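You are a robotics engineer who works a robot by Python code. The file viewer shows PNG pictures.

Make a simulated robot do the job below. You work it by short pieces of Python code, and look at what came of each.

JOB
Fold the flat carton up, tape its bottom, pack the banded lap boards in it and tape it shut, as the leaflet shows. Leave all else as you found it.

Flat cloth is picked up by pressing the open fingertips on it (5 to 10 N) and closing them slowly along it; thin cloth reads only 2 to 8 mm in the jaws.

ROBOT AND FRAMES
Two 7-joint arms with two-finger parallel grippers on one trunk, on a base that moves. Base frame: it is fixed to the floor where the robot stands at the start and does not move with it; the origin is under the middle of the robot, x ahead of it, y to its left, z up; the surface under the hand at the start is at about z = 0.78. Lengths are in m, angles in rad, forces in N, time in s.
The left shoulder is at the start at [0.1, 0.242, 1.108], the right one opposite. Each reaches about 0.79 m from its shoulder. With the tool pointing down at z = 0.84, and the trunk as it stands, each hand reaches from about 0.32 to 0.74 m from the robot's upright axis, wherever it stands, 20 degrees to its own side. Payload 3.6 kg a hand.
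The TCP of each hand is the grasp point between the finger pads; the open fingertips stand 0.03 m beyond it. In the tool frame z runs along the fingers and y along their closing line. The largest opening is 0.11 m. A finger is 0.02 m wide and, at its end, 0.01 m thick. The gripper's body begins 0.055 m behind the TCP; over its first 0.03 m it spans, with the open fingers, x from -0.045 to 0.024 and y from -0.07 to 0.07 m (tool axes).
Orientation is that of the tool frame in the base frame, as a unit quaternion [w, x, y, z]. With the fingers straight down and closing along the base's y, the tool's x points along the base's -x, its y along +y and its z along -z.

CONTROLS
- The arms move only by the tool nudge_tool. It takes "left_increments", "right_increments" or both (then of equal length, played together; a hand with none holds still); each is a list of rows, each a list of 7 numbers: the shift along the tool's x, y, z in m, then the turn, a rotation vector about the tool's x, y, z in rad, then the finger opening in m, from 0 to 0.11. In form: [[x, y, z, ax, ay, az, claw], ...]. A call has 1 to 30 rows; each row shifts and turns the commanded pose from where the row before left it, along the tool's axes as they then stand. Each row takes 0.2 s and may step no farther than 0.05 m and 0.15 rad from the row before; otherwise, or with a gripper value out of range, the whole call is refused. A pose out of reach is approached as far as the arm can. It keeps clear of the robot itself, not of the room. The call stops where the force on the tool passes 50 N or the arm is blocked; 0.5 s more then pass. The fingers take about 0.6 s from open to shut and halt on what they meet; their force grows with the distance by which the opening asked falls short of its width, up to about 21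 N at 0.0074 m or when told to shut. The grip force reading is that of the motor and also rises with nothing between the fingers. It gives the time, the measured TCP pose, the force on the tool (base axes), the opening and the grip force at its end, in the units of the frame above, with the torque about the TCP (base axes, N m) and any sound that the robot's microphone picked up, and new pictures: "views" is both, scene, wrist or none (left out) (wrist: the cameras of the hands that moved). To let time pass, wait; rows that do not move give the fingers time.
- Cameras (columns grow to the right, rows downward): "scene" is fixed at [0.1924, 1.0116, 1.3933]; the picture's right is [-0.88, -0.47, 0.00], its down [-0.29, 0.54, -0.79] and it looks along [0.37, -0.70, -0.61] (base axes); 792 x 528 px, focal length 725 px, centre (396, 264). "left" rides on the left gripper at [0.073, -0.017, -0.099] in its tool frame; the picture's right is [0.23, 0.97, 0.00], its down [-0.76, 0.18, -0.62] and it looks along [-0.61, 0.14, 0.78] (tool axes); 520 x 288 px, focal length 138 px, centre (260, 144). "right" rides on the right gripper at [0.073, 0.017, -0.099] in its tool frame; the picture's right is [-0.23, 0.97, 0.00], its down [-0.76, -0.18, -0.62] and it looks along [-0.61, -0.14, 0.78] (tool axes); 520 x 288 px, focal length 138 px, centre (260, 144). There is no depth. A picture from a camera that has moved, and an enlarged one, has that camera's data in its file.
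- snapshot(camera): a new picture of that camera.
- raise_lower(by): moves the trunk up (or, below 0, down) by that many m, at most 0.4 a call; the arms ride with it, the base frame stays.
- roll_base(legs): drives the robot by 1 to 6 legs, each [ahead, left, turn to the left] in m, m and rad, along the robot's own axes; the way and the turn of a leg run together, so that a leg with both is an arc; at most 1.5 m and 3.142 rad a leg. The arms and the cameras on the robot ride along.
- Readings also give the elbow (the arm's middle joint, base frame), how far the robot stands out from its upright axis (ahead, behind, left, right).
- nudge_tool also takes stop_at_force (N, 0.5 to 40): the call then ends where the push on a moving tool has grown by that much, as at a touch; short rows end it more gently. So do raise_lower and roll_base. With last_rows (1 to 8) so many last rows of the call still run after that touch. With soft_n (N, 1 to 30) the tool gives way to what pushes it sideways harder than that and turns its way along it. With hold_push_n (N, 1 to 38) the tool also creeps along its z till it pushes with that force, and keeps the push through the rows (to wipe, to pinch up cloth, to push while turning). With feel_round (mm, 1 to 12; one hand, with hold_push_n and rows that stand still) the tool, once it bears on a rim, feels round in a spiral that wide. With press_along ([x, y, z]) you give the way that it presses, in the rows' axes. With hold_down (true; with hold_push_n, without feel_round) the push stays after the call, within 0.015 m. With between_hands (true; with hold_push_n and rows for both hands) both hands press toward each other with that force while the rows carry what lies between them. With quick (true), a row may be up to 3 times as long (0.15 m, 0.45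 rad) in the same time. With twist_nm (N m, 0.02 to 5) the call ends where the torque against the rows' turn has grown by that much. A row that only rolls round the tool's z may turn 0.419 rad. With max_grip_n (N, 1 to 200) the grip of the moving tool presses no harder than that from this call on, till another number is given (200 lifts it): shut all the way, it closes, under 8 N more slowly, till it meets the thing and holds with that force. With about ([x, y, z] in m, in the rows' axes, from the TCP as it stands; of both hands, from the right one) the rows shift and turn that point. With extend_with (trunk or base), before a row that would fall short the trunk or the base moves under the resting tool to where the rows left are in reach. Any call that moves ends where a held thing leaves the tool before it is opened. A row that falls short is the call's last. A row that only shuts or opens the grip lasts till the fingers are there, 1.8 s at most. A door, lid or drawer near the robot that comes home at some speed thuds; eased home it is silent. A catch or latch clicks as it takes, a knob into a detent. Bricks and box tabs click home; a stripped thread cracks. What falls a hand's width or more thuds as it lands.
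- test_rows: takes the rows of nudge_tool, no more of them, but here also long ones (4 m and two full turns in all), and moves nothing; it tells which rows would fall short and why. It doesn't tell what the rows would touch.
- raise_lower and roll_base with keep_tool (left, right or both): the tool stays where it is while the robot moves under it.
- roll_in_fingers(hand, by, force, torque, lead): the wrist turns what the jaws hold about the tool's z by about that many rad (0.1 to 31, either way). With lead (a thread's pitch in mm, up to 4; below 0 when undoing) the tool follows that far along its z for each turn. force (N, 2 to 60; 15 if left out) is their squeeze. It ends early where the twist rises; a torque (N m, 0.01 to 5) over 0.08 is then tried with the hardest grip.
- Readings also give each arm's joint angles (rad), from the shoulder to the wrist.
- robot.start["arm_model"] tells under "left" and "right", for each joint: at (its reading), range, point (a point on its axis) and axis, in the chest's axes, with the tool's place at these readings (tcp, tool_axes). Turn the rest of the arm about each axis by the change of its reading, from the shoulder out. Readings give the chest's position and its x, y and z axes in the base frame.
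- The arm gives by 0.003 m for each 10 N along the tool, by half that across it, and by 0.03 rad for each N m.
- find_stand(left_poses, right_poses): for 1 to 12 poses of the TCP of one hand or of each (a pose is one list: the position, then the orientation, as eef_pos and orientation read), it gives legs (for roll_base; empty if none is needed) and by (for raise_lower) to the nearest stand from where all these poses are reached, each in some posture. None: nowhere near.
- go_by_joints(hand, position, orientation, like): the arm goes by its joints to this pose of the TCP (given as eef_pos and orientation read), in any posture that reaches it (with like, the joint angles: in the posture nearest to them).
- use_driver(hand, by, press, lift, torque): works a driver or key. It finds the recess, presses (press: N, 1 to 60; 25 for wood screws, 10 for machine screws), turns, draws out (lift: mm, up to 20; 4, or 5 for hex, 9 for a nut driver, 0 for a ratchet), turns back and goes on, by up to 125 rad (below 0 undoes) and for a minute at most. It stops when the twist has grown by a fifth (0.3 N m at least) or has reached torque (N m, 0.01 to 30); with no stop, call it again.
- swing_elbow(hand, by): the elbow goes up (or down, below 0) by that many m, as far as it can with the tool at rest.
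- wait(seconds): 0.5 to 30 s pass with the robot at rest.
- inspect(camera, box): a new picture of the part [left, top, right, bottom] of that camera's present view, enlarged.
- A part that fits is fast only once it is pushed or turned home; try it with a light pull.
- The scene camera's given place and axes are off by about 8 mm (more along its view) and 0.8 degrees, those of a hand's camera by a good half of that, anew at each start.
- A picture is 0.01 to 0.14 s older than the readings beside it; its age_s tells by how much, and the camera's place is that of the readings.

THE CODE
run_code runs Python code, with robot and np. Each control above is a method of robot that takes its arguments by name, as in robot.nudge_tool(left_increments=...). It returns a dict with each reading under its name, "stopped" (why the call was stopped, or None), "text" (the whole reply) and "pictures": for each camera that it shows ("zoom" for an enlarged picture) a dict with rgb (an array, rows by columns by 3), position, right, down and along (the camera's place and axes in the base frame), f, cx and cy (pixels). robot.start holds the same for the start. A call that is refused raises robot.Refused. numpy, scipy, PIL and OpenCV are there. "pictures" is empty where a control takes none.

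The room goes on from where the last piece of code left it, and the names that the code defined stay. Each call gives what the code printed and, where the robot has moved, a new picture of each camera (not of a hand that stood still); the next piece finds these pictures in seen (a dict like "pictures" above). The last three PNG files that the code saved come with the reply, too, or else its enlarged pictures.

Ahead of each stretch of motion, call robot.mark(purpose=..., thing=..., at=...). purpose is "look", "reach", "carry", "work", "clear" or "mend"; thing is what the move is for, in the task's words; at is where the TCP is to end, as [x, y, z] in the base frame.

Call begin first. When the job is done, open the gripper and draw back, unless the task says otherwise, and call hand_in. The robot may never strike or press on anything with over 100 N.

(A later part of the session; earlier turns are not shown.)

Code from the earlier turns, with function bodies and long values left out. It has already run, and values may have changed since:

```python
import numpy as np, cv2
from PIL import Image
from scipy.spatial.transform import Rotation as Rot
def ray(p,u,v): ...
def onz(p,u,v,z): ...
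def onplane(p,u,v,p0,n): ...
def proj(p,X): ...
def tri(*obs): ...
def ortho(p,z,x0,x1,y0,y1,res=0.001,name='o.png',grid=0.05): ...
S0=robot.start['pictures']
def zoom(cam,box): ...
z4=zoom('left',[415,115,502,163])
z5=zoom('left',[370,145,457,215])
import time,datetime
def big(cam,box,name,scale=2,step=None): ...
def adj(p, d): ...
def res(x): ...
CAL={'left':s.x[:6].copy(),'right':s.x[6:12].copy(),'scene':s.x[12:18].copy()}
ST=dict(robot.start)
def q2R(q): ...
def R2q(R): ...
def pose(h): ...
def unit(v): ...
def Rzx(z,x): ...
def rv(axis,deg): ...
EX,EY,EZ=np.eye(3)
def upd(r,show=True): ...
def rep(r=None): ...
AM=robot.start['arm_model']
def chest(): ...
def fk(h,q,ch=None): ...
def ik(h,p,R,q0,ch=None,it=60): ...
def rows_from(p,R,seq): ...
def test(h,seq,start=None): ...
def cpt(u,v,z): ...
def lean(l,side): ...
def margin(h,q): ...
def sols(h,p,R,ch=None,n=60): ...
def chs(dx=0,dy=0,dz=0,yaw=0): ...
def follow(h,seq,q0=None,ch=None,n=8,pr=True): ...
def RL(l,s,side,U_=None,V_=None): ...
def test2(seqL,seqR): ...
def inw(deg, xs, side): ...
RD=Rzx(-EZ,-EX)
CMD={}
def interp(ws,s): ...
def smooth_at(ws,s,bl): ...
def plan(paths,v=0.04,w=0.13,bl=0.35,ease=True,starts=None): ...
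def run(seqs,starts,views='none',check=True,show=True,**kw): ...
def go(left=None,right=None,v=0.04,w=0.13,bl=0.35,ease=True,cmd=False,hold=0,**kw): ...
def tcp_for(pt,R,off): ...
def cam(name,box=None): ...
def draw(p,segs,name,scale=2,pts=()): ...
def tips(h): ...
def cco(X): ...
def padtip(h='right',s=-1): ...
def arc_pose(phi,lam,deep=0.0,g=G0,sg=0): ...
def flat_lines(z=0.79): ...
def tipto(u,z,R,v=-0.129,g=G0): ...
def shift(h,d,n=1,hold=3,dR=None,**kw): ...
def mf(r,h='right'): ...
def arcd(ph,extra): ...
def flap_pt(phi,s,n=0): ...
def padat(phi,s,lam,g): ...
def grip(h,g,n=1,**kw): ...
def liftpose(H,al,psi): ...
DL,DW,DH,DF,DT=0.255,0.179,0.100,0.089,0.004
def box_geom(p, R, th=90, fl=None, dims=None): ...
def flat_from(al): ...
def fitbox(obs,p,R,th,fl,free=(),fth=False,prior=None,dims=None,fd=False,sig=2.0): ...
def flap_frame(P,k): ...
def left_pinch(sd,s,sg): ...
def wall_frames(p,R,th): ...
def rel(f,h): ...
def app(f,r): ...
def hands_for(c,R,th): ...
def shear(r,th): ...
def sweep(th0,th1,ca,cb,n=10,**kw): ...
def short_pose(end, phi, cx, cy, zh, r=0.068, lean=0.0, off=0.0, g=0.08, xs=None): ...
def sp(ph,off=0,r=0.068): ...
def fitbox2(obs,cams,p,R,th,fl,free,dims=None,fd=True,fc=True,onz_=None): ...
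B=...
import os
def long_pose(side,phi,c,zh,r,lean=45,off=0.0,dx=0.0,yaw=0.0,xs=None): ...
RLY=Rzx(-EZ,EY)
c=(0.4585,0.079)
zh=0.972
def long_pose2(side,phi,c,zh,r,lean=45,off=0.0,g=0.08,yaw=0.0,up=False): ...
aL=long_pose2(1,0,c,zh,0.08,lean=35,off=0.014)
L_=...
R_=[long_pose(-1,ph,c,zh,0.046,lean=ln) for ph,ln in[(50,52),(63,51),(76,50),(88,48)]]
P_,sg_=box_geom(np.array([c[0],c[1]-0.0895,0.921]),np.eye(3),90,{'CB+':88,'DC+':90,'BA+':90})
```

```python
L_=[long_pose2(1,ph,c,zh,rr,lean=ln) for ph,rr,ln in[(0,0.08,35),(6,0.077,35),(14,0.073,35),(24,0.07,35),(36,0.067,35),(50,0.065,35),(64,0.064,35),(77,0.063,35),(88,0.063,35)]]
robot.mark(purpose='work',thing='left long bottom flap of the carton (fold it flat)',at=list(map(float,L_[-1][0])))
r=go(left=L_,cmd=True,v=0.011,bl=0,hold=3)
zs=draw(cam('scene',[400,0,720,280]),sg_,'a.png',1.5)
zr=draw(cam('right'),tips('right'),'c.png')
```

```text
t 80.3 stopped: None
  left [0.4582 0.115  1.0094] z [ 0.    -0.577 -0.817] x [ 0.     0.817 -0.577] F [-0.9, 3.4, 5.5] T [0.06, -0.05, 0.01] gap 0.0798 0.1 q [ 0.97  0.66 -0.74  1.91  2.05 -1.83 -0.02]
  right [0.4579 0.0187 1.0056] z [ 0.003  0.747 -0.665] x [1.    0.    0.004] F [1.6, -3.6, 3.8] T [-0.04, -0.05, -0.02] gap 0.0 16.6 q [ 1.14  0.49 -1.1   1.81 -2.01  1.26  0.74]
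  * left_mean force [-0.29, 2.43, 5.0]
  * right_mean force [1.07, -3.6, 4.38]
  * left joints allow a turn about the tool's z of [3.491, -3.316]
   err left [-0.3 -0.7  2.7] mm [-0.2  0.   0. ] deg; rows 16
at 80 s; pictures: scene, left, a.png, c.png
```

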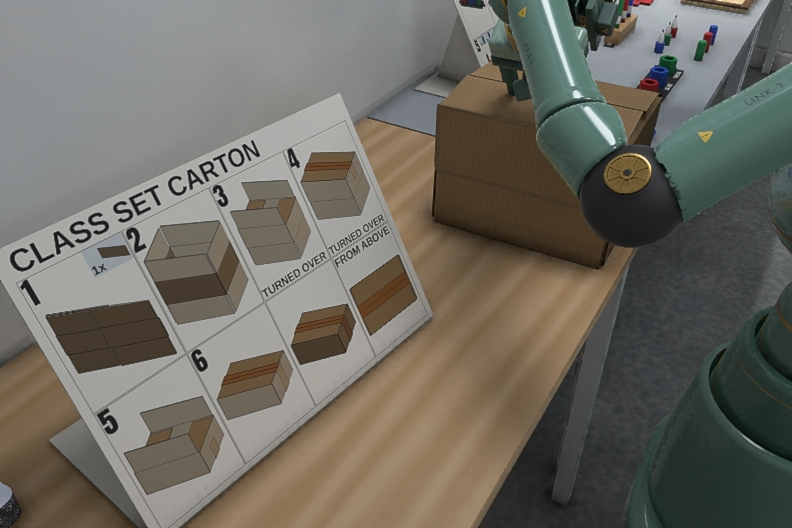

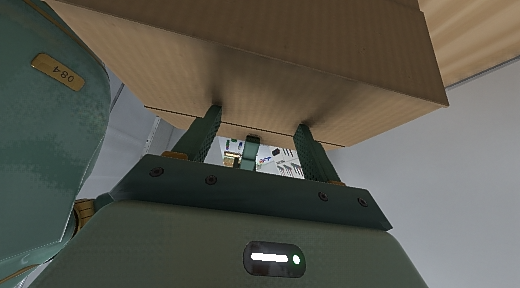

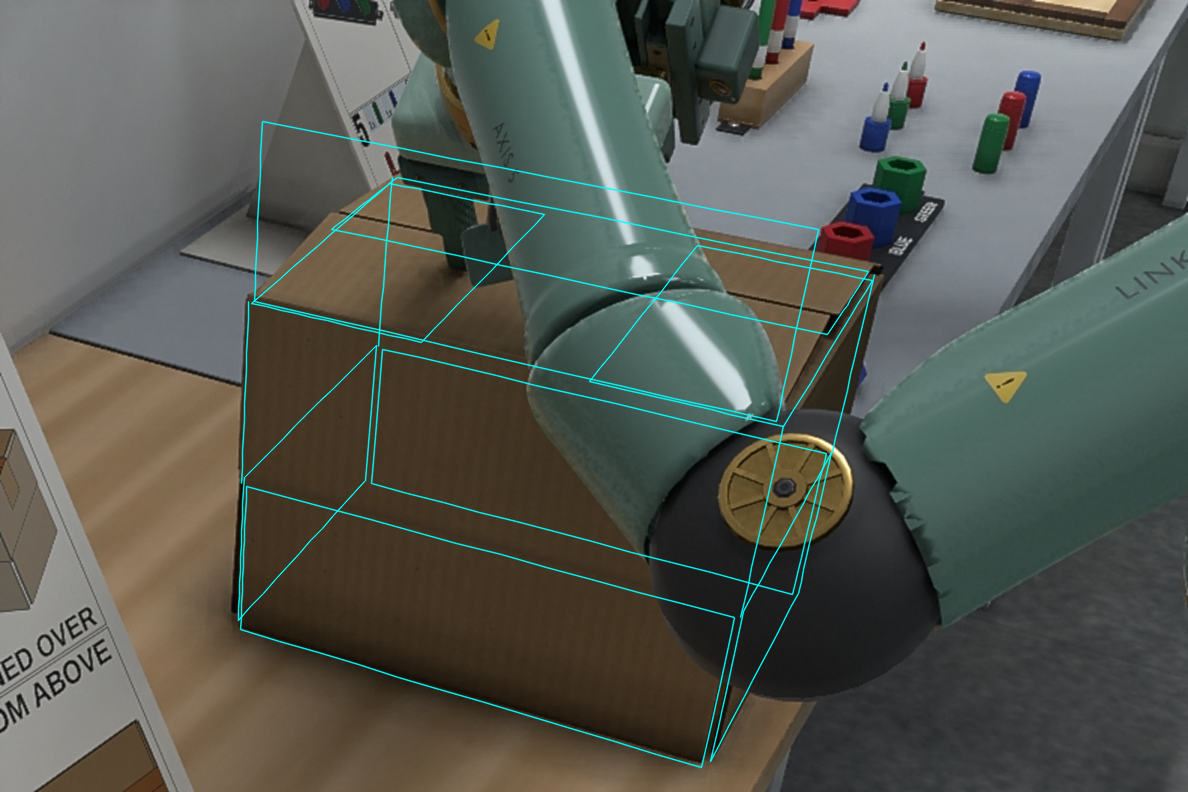

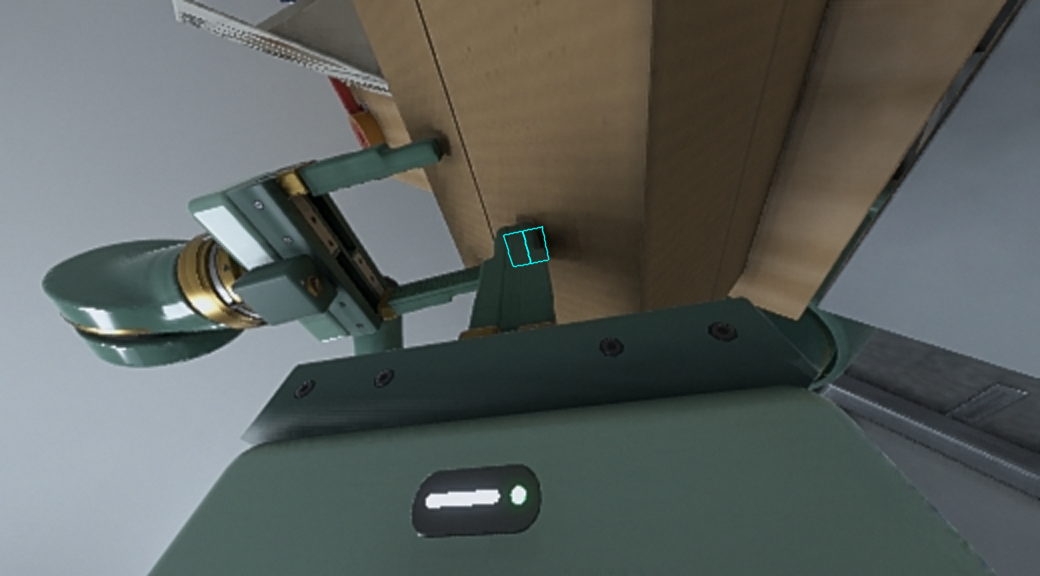

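```python
z4c,z5c=adj(z4,CAL['left']),adj(z5,CAL['left']); lc=adj(S0['left'],CAL['left'])
for nm,cc,u,v in(('blade bottom',z4c,213,116),('roller bottom edge',z4c,315,74)): print(nm,onz(cc,u,v,0.785))
for z_ in(0.83,0.835,0.84):
    print(z_,'blade top',onz(z4c,349,186,z_),'roller top',onz(z4c,444,170,z_),'hub',onz(z5c,316,104,z_))
for z_ in(0.81,0.825): print('handle end',onz(z5c,142,218,z_),onz(z5c,250,150,z_))
print('wall foot',onz(lc,371,79,0),onz(lc,418,5,0),'table left end',onz(lc,510,145,.78),onz(lc,395,208,.78))
print(sorted(os.listdir('pics'))[-10:], len(os.listdir('pics')))
im=Image.open('pics/'+sorted(os.listdir('pics'))[-1]); print(im.info)
ortho(adj(zoom('right',[130,10,220,100]),CAL['right']),0.835,0.3,0.85,0.7,1.2,0.001,'a.png')
ortho(adj(z5,CAL['left']),0.835,0.3,0.85,0.7,1.2,0.001,'b.png')
ortho(adj(z4,CAL['left']),0.835,0.3,0.85,0.7,1.2,0.001,'c.png')
```

```text
blade bottom [0.3893 0.9262 0.785 ]
roller bottom edge [0.362  0.9457 0.785 ]
0.83 blade top [0.3904 0.9377 0.83  ] roller top [0.3754 0.9654 0.83  ] hub [0.4889 0.914  0.83  ]
0.835 blade top [0.3885 0.927  0.835 ] roller top [0.3738 0.9542 0.835 ] hub [0.4852 0.9037 0.835 ]
0.84 blade top [0.3867 0.9164 0.84  ] roller top [0.3723 0.943  0.84  ] hub [0.4815 0.8935 0.84  ]
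handle end [0.6698 0.9523 0.81  ] [0.5617 0.9573 0.81  ]
handle end [0.6498 0.9217 0.825 ] [0.5475 0.9265 0.825 ]
wall foot [0.3757 1.2317 0.    ] [-0.016   1.2126  0.    ] table left end [0.3821 1.1441 0.78  ] [0.7734 1.127  0.78  ]
['170_zoom.json', '170_zoom.png', '171_right.json', '171_right.png', '172_left.json', '172_left.png', '172_right.json', '172_right.png', '172_scene.json', '172_scene.png'] 298
{}
at 80 s; pictures: a.png, b.png, c.png
```

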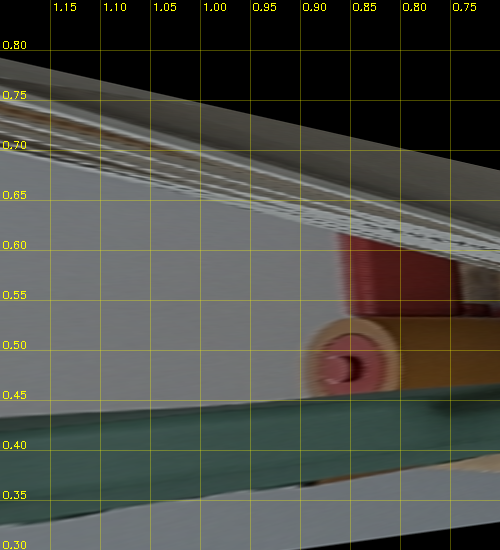

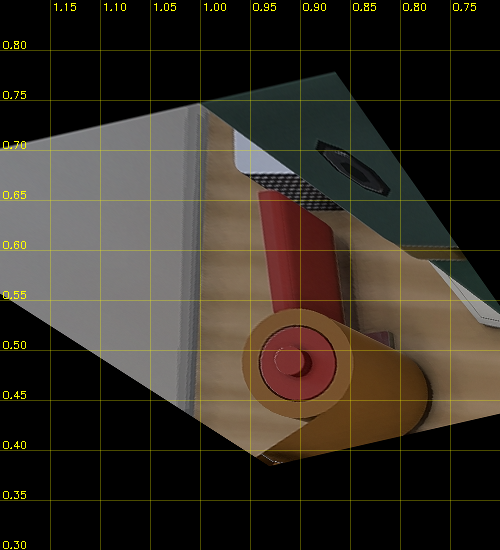

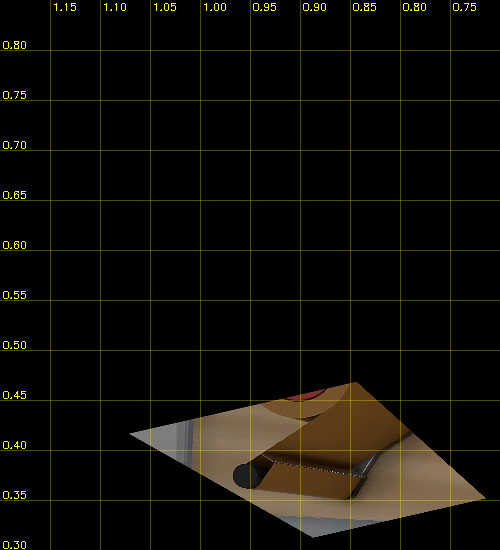

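```python
def rotv(a,t):
    K=np.array([[0,-a[2],a[1]],[a[2],0,-a[0]],[-a[1],a[0],0]]); return np.eye(3)+np.sin(t)*K+(1-np.cos(t))*K@K
AMn={h:dict(ax=np.array([unit(a) for a in AM[h]['axis']]),pt=np.array(AM[h]['point']),at=np.array(AM[h]['at']),tcp=np.array(AM[h]['tcp']),Rt=np.array(AM[h]['tool_axes']).T,rg=np.array(AM[h]['range'])) for h in('left','right')}
def fkb(h,Q):  # batched, chest frame
    m=AMn[h]; N=len(Q); R=np.tile(np.eye(3),(N,1,1)); t=np.zeros((N,3)); pts=np.zeros((N,7,3)); axs=np.zeros((N,7,3))
    for i in range(7):
        a=m['ax'][i]; p=m['pt'][i]; pts[:,i]=R@p+t; axs[:,i]=R@a
        K=np.array([[0,-a[2],a[1]],[a[2],0,-a[0]],[-a[1],a[0],0]]); th=Q[:,i]-m['at'][i]
        Ri=np.eye(3)+np.sin(th)[:,None,None]*K+(1-np.cos(th))[:,None,None]*(K@K)
        t=t+np.einsum('nij,nj->ni',R,p-Ri@p); R=R@Ri
    return R@m['tcp']+t,R@m['Rt'],pts,axs
def ikb(h,P,RR,Q,it=12,pref=None):
    rg=AMn[h]['rg']; Q=Q.copy()
    for k in range(it):
        pp,R,pts,ax=fkb(h,Q)
        e=np.concatenate([P-pp,0.2*Rot.from_matrix(RR@R.transpose(0,2,1)).as_rotvec()],1)
        J=np.concatenate([np.cross(ax,pp[:,None]-pts),0.2*ax],2).transpose(0,2,1)
        mg=np.minimum(Q-rg[:,0],rg[:,1]-Q); w=np.clip(mg/0.3,0.05,1)
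        Jw=J*w[:,None,:]; A=np.linalg.inv(Jw@J.transpose(0,2,1)+2e-4*np.eye(6)); Jp=w[:,:,None]*(J.transpose(0,2,1)@A)
        g=0.15*np.sign(rg.mean(1)-Q)*np.clip(0.45-mg,0,1)*(k<it-3); g[:,3]*=0
        dq=np.einsum('nij,nj->ni',Jp,e-np.einsum('nij,nj->ni',J,g))+g
        dq*=np.minimum(1,0.3/(np.abs(dq).max(1)+1e-9))[:,None]; Q=np.clip(Q+dq,rg[:,0],rg[:,1])
    pp,R,pts,ax=fkb(h,Q)
    e=np.linalg.norm(np.concatenate([P-pp,0.2*Rot.from_matrix(RR@R.transpose(0,2,1)).as_rotvec()],1),axis=1)
    return Q,e,pts
def chest_model(bx,by,yaw,z):
    pit=np.clip(12.9-(z-1.1126)*57,0,30); x=0.0819*pit/12.9
    Rz=rv(EZ,yaw); return np.array([bx,by,0])+Rz@np.array([x,0,z]),Rz@rv(EY,pit)
def dense(seq,n=3):
    ws=[(s[0],s[1],0) for s in seq]; return [ws[0]]+[interp(ws,s) for s in np.linspace(0,len(ws)-1,(len(ws)-1)*n+1)[1:]]
def evalb(h,seqs,chs_,Q0,first_it=40):
    # seqs: list (N) of lists of (p,R); returns min margin, max err, joints
    c=np.array([x[0] for x in chs_]); C=np.array([x[1] for x in chs_]); Q=Q0.copy(); mm=np.full(len(Q),9.); em=np.zeros(len(Q)); QQ=[]; body=np.full(len(Q),9.); rg=AMn[h]['rg']
    for j in range(len(seqs[0])):
        P=np.einsum('nji,nj->ni',C,np.array([s[j][0] for s in seqs])-c); RR=C.transpose(0,2,1)@np.array([s[j][1] for s in seqs])
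        Qn,e,pts=ikb(h,P,RR,Q,first_it if j==0 else 8)
        if j: e=np.maximum(e,(np.abs(Qn-Q).max(1)>0.9)*0.1)
        Q=Qn; em=np.maximum(em,e); mm=np.minimum(mm,np.minimum(Q-rg[:,0],rg[:,1]-Q).min(1)); QQ.append(Q)
        for X in(pts[:,3],pts[:,5],(pts[:,3]+pts[:,5])/2): body=np.minimum(body,np.linalg.norm(X[:,:2]/[1,1.25],axis=1))
    return mm,em,body,np.array(QQ).transpose(1,0,2)
def gunR(t,e):
    e=np.radians(e); h=t*np.cos(e)+EZ*np.sin(e); k=-t*np.sin(e)+EZ*np.cos(e); return np.stack([k,h,np.cross(k,h)],1)
def grasp(beta,hh=0.235,flip=False):
    b=np.radians(beta); return np.array([0.035,hh,0]),Rzx([0,-np.sin(b),-np.cos(b)],np.array([0,-np.cos(b),np.sin(b)])*(-1 if flip else 1))
def tape_seq(cen,t,ztop,g):
    S=[(-0.146,-0.05,100),(-0.14,0.008,98),(0,0.0125,80),(0.1335,0.0125,48),(0.146,-0.055,40),(0.146,-0.055,65)]
    return [app((np.array([cen[0],cen[1],ztop+z])+t*s,gunR(t,e)),g) for s,z,e in S]
def hold_pose(cen,t,ztop,lam,s=0.05,xs=1):
    l=np.radians(lam); R=Rzx(-EZ*np.cos(l)-t*np.sin(l),t*xs); return (np.array([cen[0],cen[1],ztop])+t*s-0.03*R[:,2],R)
import itertools
t0_=time.time(); out=[]
for beta in(15,40,60):
  for tdeg in(90,120,150,180):
    t=np.array([np.cos(np.radians(tdeg)),np.sin(np.radians(tdeg)),0]); cen=(0.305+0.134*abs(t[0])+0.094*abs(t[1]),0.08)
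    sq=dense(tape_seq(cen,t,0.976,grasp(beta)))
    cand=list(itertools.product((0.0,-0.08,-0.16),(0,0.1,0.2,0.3,0.4),(-20,0,20,40),(1.15,1.28,1.4)))
    C_=[chest_model(*x) for x in cand]; N=len(cand)
    okL=np.zeros(N)
    for lam in(0,30):
      for xs in(1,-1):
        m,e,b,_=evalb('left',[[hold_pose(cen,t,0.976,lam,xs=xs)]]*N,C_,np.tile([1.6,0.6,-1.4,1.7,2.2,-2,1.0],(N,1))); okL=np.maximum(okL,np.where((e<0.002)&(b>0.2),m,0))
    for br,q0 in(('A',[1.5,0.5,-1.3,1.6,-2,1.5,-1]),('A2',[1.5,0.5,-1.3,1.6,-1.5,1.2,1.5]),('B',[1.5,0.5,-1.3,1.6,1.8,-1.5,1]),('B2',[1.5,0.5,-1.3,1.6,1.5,-1.5,-1.5])):
        m,e,b,QQ=evalb('right',[sq]*N,C_,np.tile(q0,(N,1))); sc_=np.where((e<0.003)&(b>0.2),np.minimum(m,okL),0); i=sc_.argmax()
        if sc_[i]>0.1: print(beta,tdeg,br,'n ok',(sc_>0.1).sum(),'best',cand[i],round(sc_[i],2),QQ[i,0].round(1),QQ[i,-4].round(1))
print(time.time()-t0_)
```

```text
15 90 A2 n ok 2 best (0.0, 0.4, -20, 1.4) 0.24 [ 0.6  1.1 -0.9  1.6 -0.9  0.1  2.2] [ 1.  -0.2 -2.   1.6  0.4 -2.2  1.8]
15 90 B n ok 6 best (-0.08, 0.4, -20, 1.28) 0.25 [ 1.1  1.1 -1.   1.6  1.3 -0.3  0.3] [ 1.1 -0.2 -1.6  1.6  0.3 -2.   1.3]
15 90 B2 n ok 7 best (-0.08, 0.4, -20, 1.28) 0.25 [ 1.   1.1 -0.9  1.6  1.3 -0.4  0.3] [ 1.1 -0.1 -1.6  1.6  0.3 -2.   1.2]
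15 120 A2 n ok 3 best (-0.08, 0.1, 20, 1.4) 0.23 [ 0.5  1.3 -1.   1.7 -0.8 -0.2  2.4] [ 0.9 -0.1 -1.8  1.4  0.2 -2.   1.6]
15 120 B n ok 7 best (-0.16, 0.2, 0, 1.28) 0.37 [ 1.1  0.6 -0.8  0.9  2.  -0.7 -0.5] [ 1.1 -0.  -1.6  1.7  0.2 -1.7  1.1]
15 120 B2 n ok 6 best (-0.16, 0.2, 0, 1.28) 0.37 [ 1.2  0.7 -0.9  0.9  2.1 -0.7 -0.6] [ 1.1 -0.  -1.6  1.7  0.2 -1.8  1.2]
40 90 B n ok 1 best (0.0, 0.4, -20, 1.4) 0.11 [ 1.   1.1 -1.1  1.5  1.7 -0.6  0.1] [ 0.9 -0.3 -1.8  1.4  0.9 -2.5  1.8]
40 90 B2 n ok 1 best (0.0, 0.4, -20, 1.4) 0.11 [ 0.9  1.1 -1.   1.5  1.7 -0.7  0.1] [ 0.9 -0.3 -1.8  1.4  0.8 -2.5  1.8]
40 120 B n ok 6 best (-0.16, 0.3, 0, 1.15) 0.24 [ 1.8  0.6 -0.9  0.5  2.1 -1.6 -0.1] [ 2.2 -0.  -1.8  2.1  1.7 -2.3  1.9]
40 120 B2 n ok 5 best (-0.16, 0.3, 0, 1.15) 0.24 [ 1.9  0.7 -1.1  0.5  2.2 -1.6 -0.2] [ 2.3 -0.  -1.8  2.1  1.7 -2.1  1.9]
60 120 B n ok 3 best (-0.08, 0.2, 20, 1.15) 0.17 [ 1.8  1.4 -1.   1.5  2.4 -2.   0.7] [ 2.5 -0.2 -1.9  1.8  2.6 -2.3  2.3]
60 120 B2 n ok 3 best (-0.08, 0.2, 20, 1.15) 0.17 [ 1.8  1.4 -1.1  1.5  2.4 -2.   0.6] [ 2.5 -0.2 -1.9  1.8  2.6 -2.3  2.3]
60 150 B n ok 1 best (-0.08, 0, 40, 1.28) 0.13 [ 1.4  1.2 -1.1  1.2  2.2 -1.6  0.1] [ 1.9 -0.2 -2.   2.   2.2 -2.4  2.5]
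60 150 B2 n ok 1 best (-0.08, 0, 40, 1.28) 0.13 [ 1.5  1.2 -1.2  1.2  2.2 -1.6  0.1] [ 2.  -0.2 -2.   2.   2.2 -2.4  2.4]
33.334187746047974
at 80 s; pictures: none, as the robot has not moved
```

```python
GL=(np.array([0.374,0.954,0.81]),np.stack([-EY,EX,EZ],1))   # gun frame as it lies (k,h,o)
def seg_dist_pts(A,B_,X):
    d=B_-A; t=np.clip(np.einsum('nmj,nj->nm',X[None]-A[:,None],d)/np.einsum('nj,nj->n',d,d)[:,None],0,1)
    return np.linalg.norm(A[:,None]+t[...,None]*d[:,None]-X[None],axis=2).min(1)
lf=[np.array([0.49,0.373,0.78]),np.array([0.577,0.78,0.78]),np.array([0.675,0.765,1.08]),np.array([0.59,0.385,1.08])]
LEAF=np.array([lf[0]*(1-a)*(1-b)+lf[1]*a*(1-b)+lf[2]*a*b+lf[3]*(1-a)*b for a in np.linspace(0,1,12) for b in np.linspace(0,1,9)])
def arm_pts(h,Q,C_):
    c=np.array([x[0] for x in C_]); C=np.array([x[1] for x in C_]); p,R,pts,_=fkb(h,Q)
    return np.einsum('nij,nkj->nki',C,np.concatenate([pts,p[:,None]],1))+c[:,None]
cand=list(itertools.product((0.04,0.0),(0.6,0.66,0.72,0.78,0.85),(0,15,30,45,60),(1.0,1.1,1.2))); C_=[chest_model(*x) for x in cand]; N=len(cand)
for beta in(0,15,25):
  for flip in(False,True):
    g=grasp(beta,0.19,flip); G=app(GL,g); sq=[(G[0]+[0,0,0.08],G[1]),G]
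    for br,q0 in(('A',[1.5,0.3,-1.5,1.0,-2,1.8,-1.5]),('A2',[1.5,0.3,-1.5,1,-2,1.8,1.0]),('B',[1.5,0.3,-1.5,1,2,-1.8,1.5]),('B2',[1.5,0.3,-1.5,1,2,-1.8,-1.0])):
        m,e,b,QQ=evalb('right',[sq]*N,C_,np.tile(q0,(N,1))); W=arm_pts('right',QQ[:,-1],C_)
        cl=np.minimum(seg_dist_pts(W[:,3],W[:,5],LEAF),seg_dist_pts(W[:,1],W[:,3],LEAF))
        ok=(e<0.003)&(m>0.12)&(cl>0.11)
        idx=sorted(np.where(ok)[0],key=lambda i:cand[i][1]+0.002*cand[i][2])[:2]
        for i in idx: print(beta,flip,br,ok.sum(),cand[i],round(m[i],2),round(cl[i],2),QQ[i,-1].round(1),W[i,3].round(2))
```

```text
0 False A 42 (0.04, 0.6, 30, 1.1) 0.31 0.12 [ 1.7 -0.1 -1.7  0.8 -2.1  1.7 -2.2] [0.49 0.64 1.05]
0 False A 42 (0.0, 0.6, 30, 1.1) 0.19 0.15 [ 1.7 -0.2 -1.7  0.4 -2.1  1.7 -2.5] [0.42 0.67 1.05]
0 False A2 6 (0.0, 0.6, 60, 1.2) 0.7 0.12 [ 1.5  0.7 -1.8  1.2 -1.9  1.3 -2. ] [0.52 0.66 1.13]
0 False A2 6 (0.0, 0.66, 60, 1.2) 0.66 0.12 [ 1.5  0.9 -1.9  1.4 -2.   1.2 -1.9] [0.55 0.67 1.14]
0 False B 40 (0.04, 0.6, 30, 1.1) 0.32 0.12 [ 1.6 -0.1 -1.6  0.8  2.  -1.7  1.9] [0.49 0.64 1.04]
0 False B 40 (0.0, 0.6, 30, 1.1) 0.19 0.15 [ 1.6 -0.2 -1.5  0.4  2.  -1.7  1.7] [0.42 0.67 1.04]
0 False B2 43 (0.04, 0.6, 30, 1.1) 0.29 0.13 [ 1.8 -0.1 -1.9  0.8  2.2 -1.6  1.9] [0.49 0.65 1.07]
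0 False B2 43 (0.0, 0.6, 30, 1.0) 0.36 0.11 [ 2.   0.  -1.8  1.   2.3 -1.8  2. ] [0.5  0.64 1.02]
0 True A 36 (0.04, 0.6, 30, 1.1) 0.31 0.12 [ 1.6 -0.1 -1.4  0.8 -2.4  1.8  0.8] [0.48 0.64 1.02]
0 True A 36 (0.0, 0.6, 30, 1.1) 0.19 0.15 [ 1.6 -0.2 -1.4  0.4 -2.4  1.8  0.6] [0.42 0.67 1.04]
0 True A2 41 (0.04, 0.6, 30, 1.1) 0.32 0.12 [ 1.6 -0.1 -1.6  0.8 -2.2  1.7  0.9] [0.49 0.64 1.04]
0 True A2 41 (0.0, 0.6, 30, 1.1) 0.19 0.15 [ 1.6 -0.2 -1.6  0.4 -2.1  1.7  0.6] [0.42 0.67 1.05]
0 True B 33 (0.04, 0.6, 30, 1.1) 0.3 0.12 [ 1.5 -0.1 -1.2  0.8  1.7 -1.9 -1.2] [0.48 0.64 1.01]
0 True B 33 (0.0, 0.6, 30, 1.1) 0.18 0.15 [ 1.6 -0.2 -1.3  0.4  1.7 -1.8 -1.4] [0.42 0.67 1.03]
0 True B2 37 (0.04, 0.6, 30, 1.1) 0.32 0.12 [ 1.6 -0.1 -1.5  0.8  1.9 -1.8 -1.2] [0.49 0.64 1.03]
0 True B2 37 (0.0, 0.6, 30, 1.1) 0.19 0.15 [ 1.6 -0.2 -1.5  0.4  1.9 -1.7 -1.5] [0.42 0.67 1.04]
15 False A 10 (0.04, 0.6, 45, 1.2) 0.34 0.12 [ 1.4  0.1 -1.6  0.4 -1.9  1.6 -2.6] [0.46 0.69 1.09]
15 False A 10 (0.0, 0.66, 45, 1.2) 0.47 0.11 [ 1.4  0.3 -1.6  0.7 -1.9  1.6 -2.5] [0.48 0.68 1.09]
15 False B 10 (0.04, 0.6, 45, 1.2) 0.33 0.12 [ 1.3  0.1 -1.5  0.4  2.1 -1.7  1.5] [0.46 0.69 1.09]
15 False B 10 (0.0, 0.66, 45, 1.2) 0.65 0.11 [ 1.3  0.3 -1.5  0.7  2.1 -1.7  1.6] [0.47 0.68 1.08]
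15 False B2 11 (0.04, 0.6, 45, 1.2) 0.33 0.12 [ 1.4  0.1 -1.8  0.4  2.4 -1.6  1.5] [0.46 0.69 1.1 ]
15 False B2 11 (0.0, 0.66, 45, 1.2) 0.44 0.11 [ 1.4  0.3 -1.8  0.7  2.4 -1.5  1.5] [0.48 0.69 1.11]
15 True A 10 (0.04, 0.6, 45, 1.2) 0.34 0.12 [ 1.3  0.1 -1.3  0.4 -2.2  1.7  0.5] [0.46 0.69 1.08]
15 True A 10 (0.0, 0.66, 45, 1.2) 0.61 0.11 [ 1.3  0.3 -1.3  0.7 -2.2  1.7  0.6] [0.47 0.68 1.07]
15 True A2 11 (0.04, 0.6, 45, 1.2) 0.34 0.12 [ 1.4  0.1 -1.5  0.4 -2.   1.6  0.5] [0.46 0.69 1.09]
15 True A2 11 (0.0, 0.66, 45, 1.2) 0.66 0.11 [ 1.3  0.3 -1.5  0.7 -2.   1.6  0.6] [0.48 0.68 1.09]
15 True B 9 (0.04, 0.6, 45, 1.2) 0.34 0.12 [ 1.3  0.1 -1.1  0.4  1.8 -1.7 -1.6] [0.46 0.69 1.08]
15 True B 9 (0.0, 0.66, 45, 1.2) 0.66 0.11 [ 1.2  0.3 -1.1  0.7  1.8 -1.8 -1.5] [0.46 0.68 1.06]
15 True B2 10 (0.04, 0.6, 45, 1.2) 0.34 0.12 [ 1.3  0.1 -1.4  0.4  2.  -1.7 -1.6] [0.46 0.69 1.09]
15 True B2 10 (0.0, 0.66, 45, 1.2) 0.66 0.11 [ 1.3  0.3 -1.4  0.7  2.  -1.7 -1.5] [0.47 0.68 1.08]
25 False B 4 (0.04, 0.72, 30, 1.2) 0.17 0.12 [ 1.3 -0.1 -1.5  0.2  2.2 -1.9  1.4] [0.44 0.74 1.09]
25 False B 4 (0.0, 0.78, 15, 1.1) 0.18 0.12 [ 1.6 -0.2 -1.3  0.3  2.2 -2.2  1.5] [0.42 0.74 1.03]
25 False B2 4 (0.04, 0.72, 30, 1.2) 0.17 0.12 [ 1.3 -0.1 -1.6  0.2  2.4 -1.8  1.4] [0.44 0.74 1.09]
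25 False B2 4 (0.0, 0.78, 15, 1.1) 0.19 0.12 [ 1.6 -0.2 -1.3  0.3  2.3 -2.2  1.5] [0.42 0.74 1.03]
25 True A 4 (0.04, 0.72, 30, 1.2) 0.18 0.12 [ 1.3 -0.1 -1.4  0.2 -2.2  1.9  0.2] [0.44 0.74 1.08]
25 True A 4 (0.0, 0.78, 15, 1.1) 0.2 0.12 [ 1.6 -0.2 -1.5  0.3 -2.2  2.1  0.1] [0.42 0.74 1.03]
25 True A2 4 (0.04, 0.72, 30, 1.2) 0.18 0.12 [ 1.3 -0.1 -1.6  0.2 -1.9  1.8  0.2] [0.44 0.74 1.09]
25 True A2 4 (0.0, 0.78, 15, 1.1) 0.2 0.12 [ 1.6 -0.2 -1.7  0.3 -1.9  2.1  0.1] [0.42 0.74 1.04]
25 True B 4 (0.04, 0.72, 30, 1.2) 0.18 0.12 [ 1.3 -0.1 -1.1  0.2  1.9 -1.9 -1.7] [0.44 0.74 1.08]
25 True B 4 (0.0, 0.78, 15, 1.1) 0.18 0.12 [ 1.5 -0.2 -1.2  0.3  2.1 -2.2 -1.6] [0.42 0.74 1.03]
25 True B2 4 (0.04, 0.72, 30, 1.2) 0.18 0.12 [ 1.3 -0.1 -1.4  0.2  2.2 -1.9 -1.8] [0.44 0.74 1.08]
25 True B2 4 (0.0, 0.78, 15, 1.1) 0.19 0.12 [ 1.6 -0.2 -1.2  0.3  2.2 -2.2 -1.6] [0.42 0.74 1.03]
at 80 s; pictures: none, as the robot has not moved
```

```python
def tseq(S,cen,t,ztop,g): return [app((np.array([cen[0],cen[1],ztop+z])+t*s,gunR(t,e)),g) for s,z,e in S]
S1=[(-0.146,-0.05,98),(-0.14,0.008,98),(0.03,0.0125,92)]; S3=[(0.03,0.0125,92),(0.06,0.0125,65),(0.1335,0.0125,48),(0.146,-0.055,42),(0.146,-0.055,70)]
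t=-EX; cen=(0.4585,0.077)
def hold_back(cen,ztop,ln=40,s=-0.08): R=inw(ln,-1,1); return (np.array([cen[0]-s,cen[1]+0.02,ztop])-0.03*R[:,2],R)
cand=list(itertools.product((0.03,-0.03,-0.09,-0.15,-0.21),(-0.1,0,0.1,0.2),(-15,0,15,30,45),(1.1,1.21,1.33))); C_=[chest_model(*x) for x in cand]; N=len(cand)
qL=np.tile([1.6,0.6,-1.4,1.7,2.2,-2,1.8],(N,1))
for ztop in(0.976,0.89):
  m,e,b,_=evalb('left',[[hold_pose(cen,t,ztop,15,0.085)]]*N,C_,qL); okA=np.where((e<0.002)&(b>0.22),m,0)
  m,e,b,_=evalb('left',[[hold_back(cen,ztop)]]*N,C_,qL); okB=np.where((e<0.002)&(b>0.22),m,0)
  for beta in(10,):
    for flip in(False,True):
      g=grasp(beta,0.19,flip)
      for nm,S_,okh in(('start',S1,okA),('end',S3,okB)):
        sq=dense(tseq(S_,cen,t,ztop,g))
        for br,q0 in(('A',[1.3,0.5,-1.3,1.4,-1.5,1.2,-1.5]),('A2',[1.3,0.5,-1.3,1.4,-1.5,1.2,1.5]),('B',[1.3,0.5,-1.3,1.4,1.5,-1.0,1.5]),('B2',[1.3,0.5,-1.3,1.4,1.5,-1.0,-1.5])):
            m,e,b,QQ=evalb('right',[sq]*N,C_,np.tile(q0,(N,1))); sc_=np.where((e<0.003)&(b>0.24),np.minimum(m,okh),0); idx=np.argsort(-sc_)[:2]
            for i in idx[:1]:
                if sc_[i]>0.1: print(ztop,flip,nm,br,(sc_>0.15).sum(),cand[i],round(sc_[i],2),QQ[i,0].round(1),QQ[i,-4].round(1))
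```

```text
0.976 False start A 5 (0.03, 0, 30, 1.33) 0.36 [ 1.5  0.8 -2.2  1.1 -2.3 -1.  -1.8] [ 1.7  0.9 -2.2  1.3 -2.4 -0.9 -1.7]
0.976 False start A2 24 (-0.03, 0, 15, 1.21) 0.57 [ 1.4  0.3 -1.   0.6 -1.1  1.3  1.5] [ 1.5  0.4 -1.   0.8 -1.1  1.3  1.6]
0.976 False start B 33 (-0.03, -0.1, 30, 1.21) 0.47 [ 1.2  0.6 -0.7  1.   2.4 -1.1 -0.7] [ 1.3  0.6 -0.7  1.1  2.4 -1.1 -0.6]
0.976 False start B2 32 (0.03, -0.1, 30, 1.33) 0.41 [ 0.9  0.5 -0.7  0.9  2.4 -1.  -1. ] [ 1.   0.5 -0.8  1.1  2.4 -1.  -0.9]
0.976 False end A 2 (-0.15, 0.1, -15, 1.1) 0.16 [ 1.9 -0.1 -1.2  0.5 -0.9  1.5  1.5] [ 1.8  0.7 -1.6  2.4 -1.5  0.1  2.2]
0.976 False end A2 7 (-0.03, 0.2, -15, 1.33) 0.29 [ 1.2  0.3 -1.1  1.  -1.1  1.5  1.2] [ 0.3  0.9 -0.9  2.1 -1.1  0.8  0.5]
0.976 False end B 7 (-0.03, 0.2, -15, 1.33) 0.29 [ 1.   0.1 -0.6  1.   2.5 -1.8 -0.8] [-0.1  0.4 -0.2  2.1  2.2 -1.6 -1.6]
0.976 False end B2 7 (-0.03, 0.2, -15, 1.33) 0.29 [ 1.   0.1 -0.6  1.   2.5 -1.8 -0.8] [-0.1  0.4 -0.3  2.1  2.2 -1.6 -1.6]
0.976 True start A 32 (-0.03, 0, 15, 1.21) 0.57 [ 1.4  0.3 -1.   0.6 -1.1  1.3 -1.7] [ 1.5  0.4 -1.   0.8 -1.2  1.3 -1.5]
0.976 True start A2 33 (-0.03, 0, 15, 1.21) 0.57 [ 1.4  0.3 -0.9  0.6 -1.3  1.4 -1.6] [ 1.5  0.4 -0.9  0.8 -1.3  1.3 -1.5]
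0.976 True start B 13 (0.03, 0, 15, 1.33) 0.36 [ 1.1  0.2 -0.6  0.4  2.4 -1.5  2.1] [ 1.   0.3 -0.6  0.8  2.4 -1.4  2.3]
0.976 True start B2 2 (-0.03, 0, 30, 1.1) 0.2 [ 1.3  0.1  0.6  1.4  2.1 -2.6 -2.8] [ 1.4  0.1  0.5  1.4  2.1 -2.5 -2.7]
0.976 True end A 7 (-0.03, 0.2, -15, 1.33) 0.29 [ 1.2  0.3 -1.1  1.  -1.1  1.5 -1.9] [ 0.3  0.9 -0.9  2.1 -1.1  0.8 -2.6]
0.976 True end A2 7 (-0.03, 0.2, -15, 1.33) 0.29 [ 1.1  0.3 -1.   1.  -1.3  1.6 -1.9] [ 0.2  0.8 -0.8  2.1 -1.3  1.  -2.5]
0.976 True end B 7 (-0.03, 0.2, -15, 1.33) 0.29 [ 1.   0.1 -0.6  1.   2.5 -1.8  2.4] [-0.1  0.4 -0.3  2.1  2.2 -1.6  1.5]
0.89 False start A 7 (-0.03, -0.1, 30, 1.21) 0.36 [ 1.7  0.6 -2.2  0.9 -2.2 -1.  -1.7] [ 1.8  0.6 -2.2  1.  -2.3 -0.9 -1.6]
0.89 False start A2 25 (-0.03, 0.1, 0, 1.1) 0.43 [ 1.6  0.1 -1.1  0.5 -1.2  1.6  1.3] [ 1.7  0.2 -1.1  0.6 -1.2  1.6  1.5]
0.89 False start B 29 (-0.03, -0.1, 30, 1.21) 0.44 [ 1.1  0.5 -0.6  0.9  2.4 -1.2 -0.9] [ 1.1  0.6 -0.7  1.   2.4 -1.1 -0.8]
0.89 False start B2 29 (-0.03, -0.1, 30, 1.21) 0.41 [ 1.1  0.5 -0.7  0.9  2.5 -1.1 -1. ] [ 1.1  0.6 -0.7  1.   2.4 -1.1 -0.8]
0.89 False end A 2 (-0.15, 0.1, -15, 1.1) 0.21 [ 1.7 -0.  -1.2  0.7 -1.   1.4  1.4] [ 1.5  0.7 -1.6  2.3 -1.5  0.2  1.9]
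0.89 False end A2 9 (-0.03, 0.2, -15, 1.33) 0.49 [ 1.1  0.2 -1.2  0.7 -1.1  1.6  1. ] [ 0.2  0.8 -1.   1.9 -1.1  0.9  0.2]
0.89 False end B 11 (-0.03, 0.2, -15, 1.33) 0.39 [ 0.9  0.1 -0.6  0.7  2.5 -1.8 -1. ] [-0.2  0.3 -0.3  1.9  2.2 -1.6 -1.9]
0.89 False end B2 11 (-0.03, 0.2, -15, 1.33) 0.38 [ 0.9  0.1 -0.6  0.7  2.5 -1.8 -1. ] [-0.2  0.3 -0.3  1.9  2.2 -1.6 -1.9]
0.89 True start A 29 (-0.03, -0.1, 30, 1.21) 0.51 [ 1.2  0.5 -0.9  0.9 -1.1  1.1 -1.6] [ 1.2  0.6 -0.9  1.  -1.1  1.  -1.4]
0.89 True start A2 29 (-0.03, -0.1, 30, 1.21) 0.51 [ 1.1  0.5 -0.8  0.9 -1.2  1.1 -1.6] [ 1.2  0.6 -0.8  1.  -1.2  1.  -1.4]
0.89 True start B 17 (0.03, 0, 30, 1.33) 0.39 [ 0.7  0.5 -0.4  0.8  2.5 -1.3  2. ] [ 0.7  0.6 -0.4  1.1  2.4 -1.2  2.2]
0.89 True start B2 0 (-0.03, -0.1, 45, 1.33) 0.12 [ 1.2  0.6 -2.1  0.4  0.4  1.3 -2.4] [ 1.4  0.8 -2.1  0.9  0.4  1.1 -2.4]
0.89 True end A 7 (-0.03, 0.1, -15, 1.33) 0.36 [ 1.1  0.  -1.2  0.7 -1.1  1.4 -2. ] [ 0.3  0.6 -1.1  1.9 -1.3  0.7 -2.6]
0.89 True end A2 8 (-0.03, 0.1, -15, 1.33) 0.39 [ 1.   0.  -1.   0.7 -1.3  1.4 -2. ] [ 0.2  0.6 -1.   1.9 -1.4  0.8 -2.6]
0.89 True end B 10 (-0.03, 0.2, -15, 1.33) 0.38 [ 0.9  0.1 -0.6  0.7  2.5 -1.8  2.1] [-0.2  0.3 -0.3  1.9  2.2 -1.6  1.3]
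at 80 s; pictures: none, as the robot has not moved
```

```python
c=(0.4585,0.077)
r=go(left=[(CMD['left'][0]-EZ*0.005,CMD['left'][1])],right=[(CMD['right'][0]-EZ*0.004,CMD['right'][1])],cmd=True,v=0.003,hold=4)
robot.mark(purpose='clear',thing='long bottom flaps of the carton',at=[0.34,0.14,1.17])
pl,Rl=CMD['left']; pr,Rr=CMD['right']
RLc=rv(EY,-22)@RD; RRc=rv(EZ,-35)@Rzx(-EZ,EX)
r=go(left=[(pl+[0,0.003,0.025],Rl,0.08),(pl+[0,0.022,0.06],Rl,0.08),(np.array([0.42,0.16,1.14]),rv(EZ,35)@Rzx([0,-0.3,-1],EY),0.075),(np.array([0.37,0.14,1.16]),RLc,0.07)],
     right=[(pr+[0,-0.003,0.018],Rr,0),(pr+[0,-0.025,0.05],Rr,0),(np.array([0.43,-0.06,1.13]),inw(28,1,-1),0.03),(np.array([0.37,-0.11,1.14]),RRc,0.07)],cmd=True,v=0.03,hold=1)
zs=draw(cam('scene',[400,0,720,280]),[],'a.png',1.5); print(ST['left_elbow'],ST['right_elbow'],ST['stands out'])
```

```text
t 81.6 stopped: None
  left [0.4574 0.1152 1.005 ] z [-0.003 -0.579 -0.815] x [ 0.     0.815 -0.579] F [1.9, 1.3, 5.0] T [-0.05, -0.07, 0.02] gap 0.0797 0.2 q [ 0.96  0.66 -0.74  1.91  2.03 -1.82 -0.03]
  right [0.4586 0.0203 1.0022] z [-0.001  0.749 -0.662] x [1.    0.002 0.001] F [0.4, -0.4, 4.8] T [0.09, 0.04, 0.02] gap 0.0 15.7 q [ 1.13  0.49 -1.1   1.8  -2.    1.26  0.73]
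  * left_mean force [1.78, 1.24, 5.2]
  * right_mean force [-0.35, -1.01, 5.1]
  * left joints allow a turn about the tool's z of [3.491, -3.316]
  * right joints allow a turn about the tool's z of [2.793, -3.84]
   err left [-1.1 -0.5  3.3] mm [-0.4  0.1 -0.1] deg; rows 6
   err right [ 0.1 -0.3  0.7] mm [ 0.5 -0.   0.1] deg; rows 6
t 85.6 stopped: None
  left [0.3697 0.1389 1.1608] z [ 0.369 -0.002 -0.929] x [-0.929  0.002 -0.369] F [0.1, -0.5, -0.2] T [-0.01, -0.04, 0.0] gap 0.0697 0.1 q [ 2.07  0.73 -1.45  2.35  2.34 -2.04  2.31]
  right [ 0.3705 -0.1095  1.1392] z [ 0. -0. -1.] x [ 0.821 -0.571  0.   ] F [-0.2, 0.4, 0.3] T [0.0, 0.0, -0.01] gap 0.0694 0.1 q [ 1.86  0.58 -1.34  2.09 -2.08  2.22  1.37]
  * left joints allow a turn about the tool's z of [5.934, -1.222]
  * right joints allow a turn about the tool's z of [1.92, -4.363]
   err left [-0.3 -1.1  0.8] mm [-0.1  0.3 -0.1] deg; rows 17
   err right [ 0.5  0.5 -0.8] mm [ 0.  -0.   0.2] deg; rows 17
[0.2974, 0.4246, 1.3078] [0.3341, -0.3888, 1.2596] [0.445, 0.274, 0.492, 0.455]
at 86 s; pictures: scene, right, left, a.png
```

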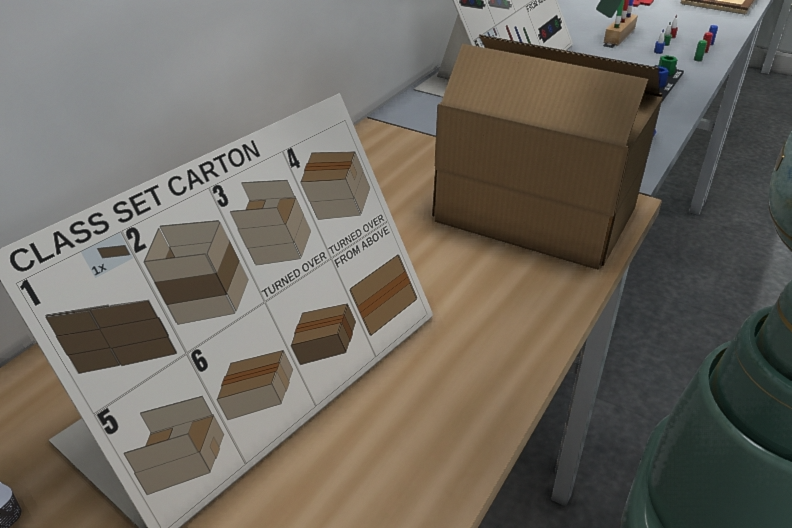

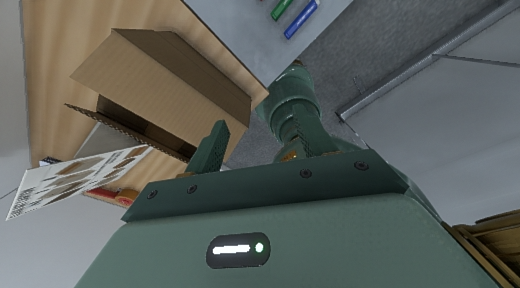

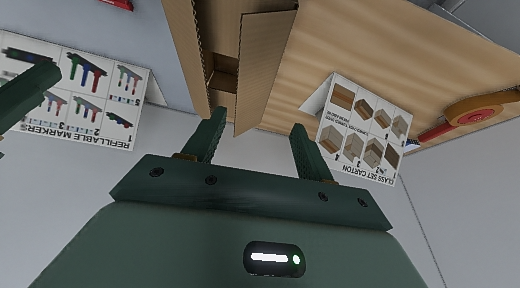

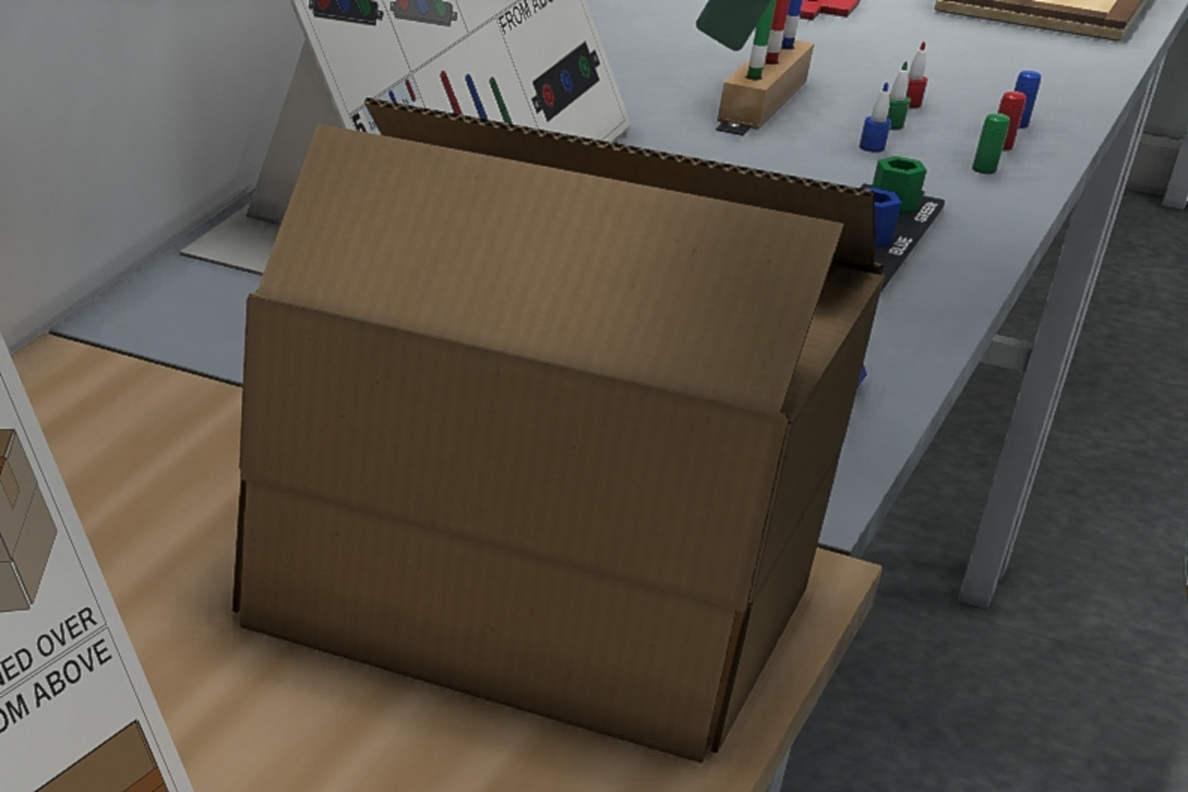

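```python
import json,glob
fs=sorted(glob.glob('pics/*_left.json')+glob.glob('pics/*_right.json')); print(json.load(open(fs[-1])))
def load(f):
    d=json.load(open(f)); p={k:(np.array(v) if isinstance(v,list) else v) for k,v in d.items()}; p['rgb']=np.array(Image.open(f[:-5]+'.png').convert('RGB')); return p
hits=[]
for f in fs:
    try: p=load(f)
    except Exception as e: continue
    X=np.array([0.1924,1.0116,1.3933])
    if (X-p['position'])@p['along']>0.1:
        u,v=proj(p,X)
        if 10<u<510 and 10<v<280: hits.append((f,u,v))
print(hits[-8:],len(hits))
if hits:
    ims=[]
    for f,u,v in hits[-1:]+hits[:1]:
        im=load(f)['rgb'].copy(); cv2.circle(im,(int(u),int(v)),12,(255,0,255),1); ims.append(im)
    Image.fromarray(np.vstack(ims)).save('a.png')
```

```text
{'position': [0.4211, -0.1662, 1.2398], 'right': [-0.7429, -0.6695, -0.0008], 'down': [-0.5235, 0.5802, 0.6239], 'along': [-0.4172, 0.464, -0.7815], 'f': 138.5, 'cx': 260.0, 'cy': 144.0, 'age_s': 0.025}
[('pics/145_right.json', np.float64(111.65228691121317), np.float64(153.70641554551392)), ('pics/152_right.json', np.float64(127.60316425536521), np.float64(140.89424231665134)), ('pics/157_right.json', np.float64(128.90087380669706), np.float64(143.43506987108972)), ('pics/160_right.json', np.float64(128.90087380669706), np.float64(143.43506987108972)), ('pics/166_right.json', np.float64(111.03447954341104), np.float64(155.27885557214924)), ('pics/167_right.json', np.float64(111.03447954341104), np.float64(155.27885557214924)), ('pics/171_right.json', np.float64(109.44541590846976), np.float64(155.7303723005238)), ('pics/172_right.json', np.float64(109.44541590846976), np.float64(155.7303723005238))] 18
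at 86 s; pictures: a.png
```

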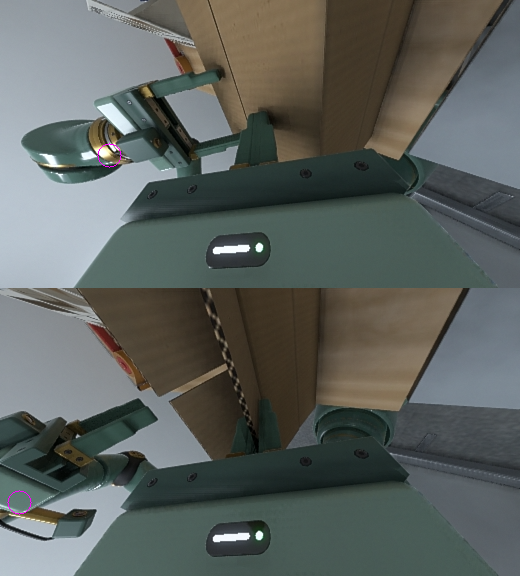

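```python
ims=[]
for f,u,v in hits[1:13:2]:
    im=load(f)['rgb'].copy(); cv2.circle(im,(int(u),int(v)),12,(255,0,255),1); ims.append(im)
Image.fromarray(np.vstack([np.hstack(ims[i:i+2]) for i in(0,2,4)])).save('a.png')
```

```text
at 86 s; pictures: a.png
```

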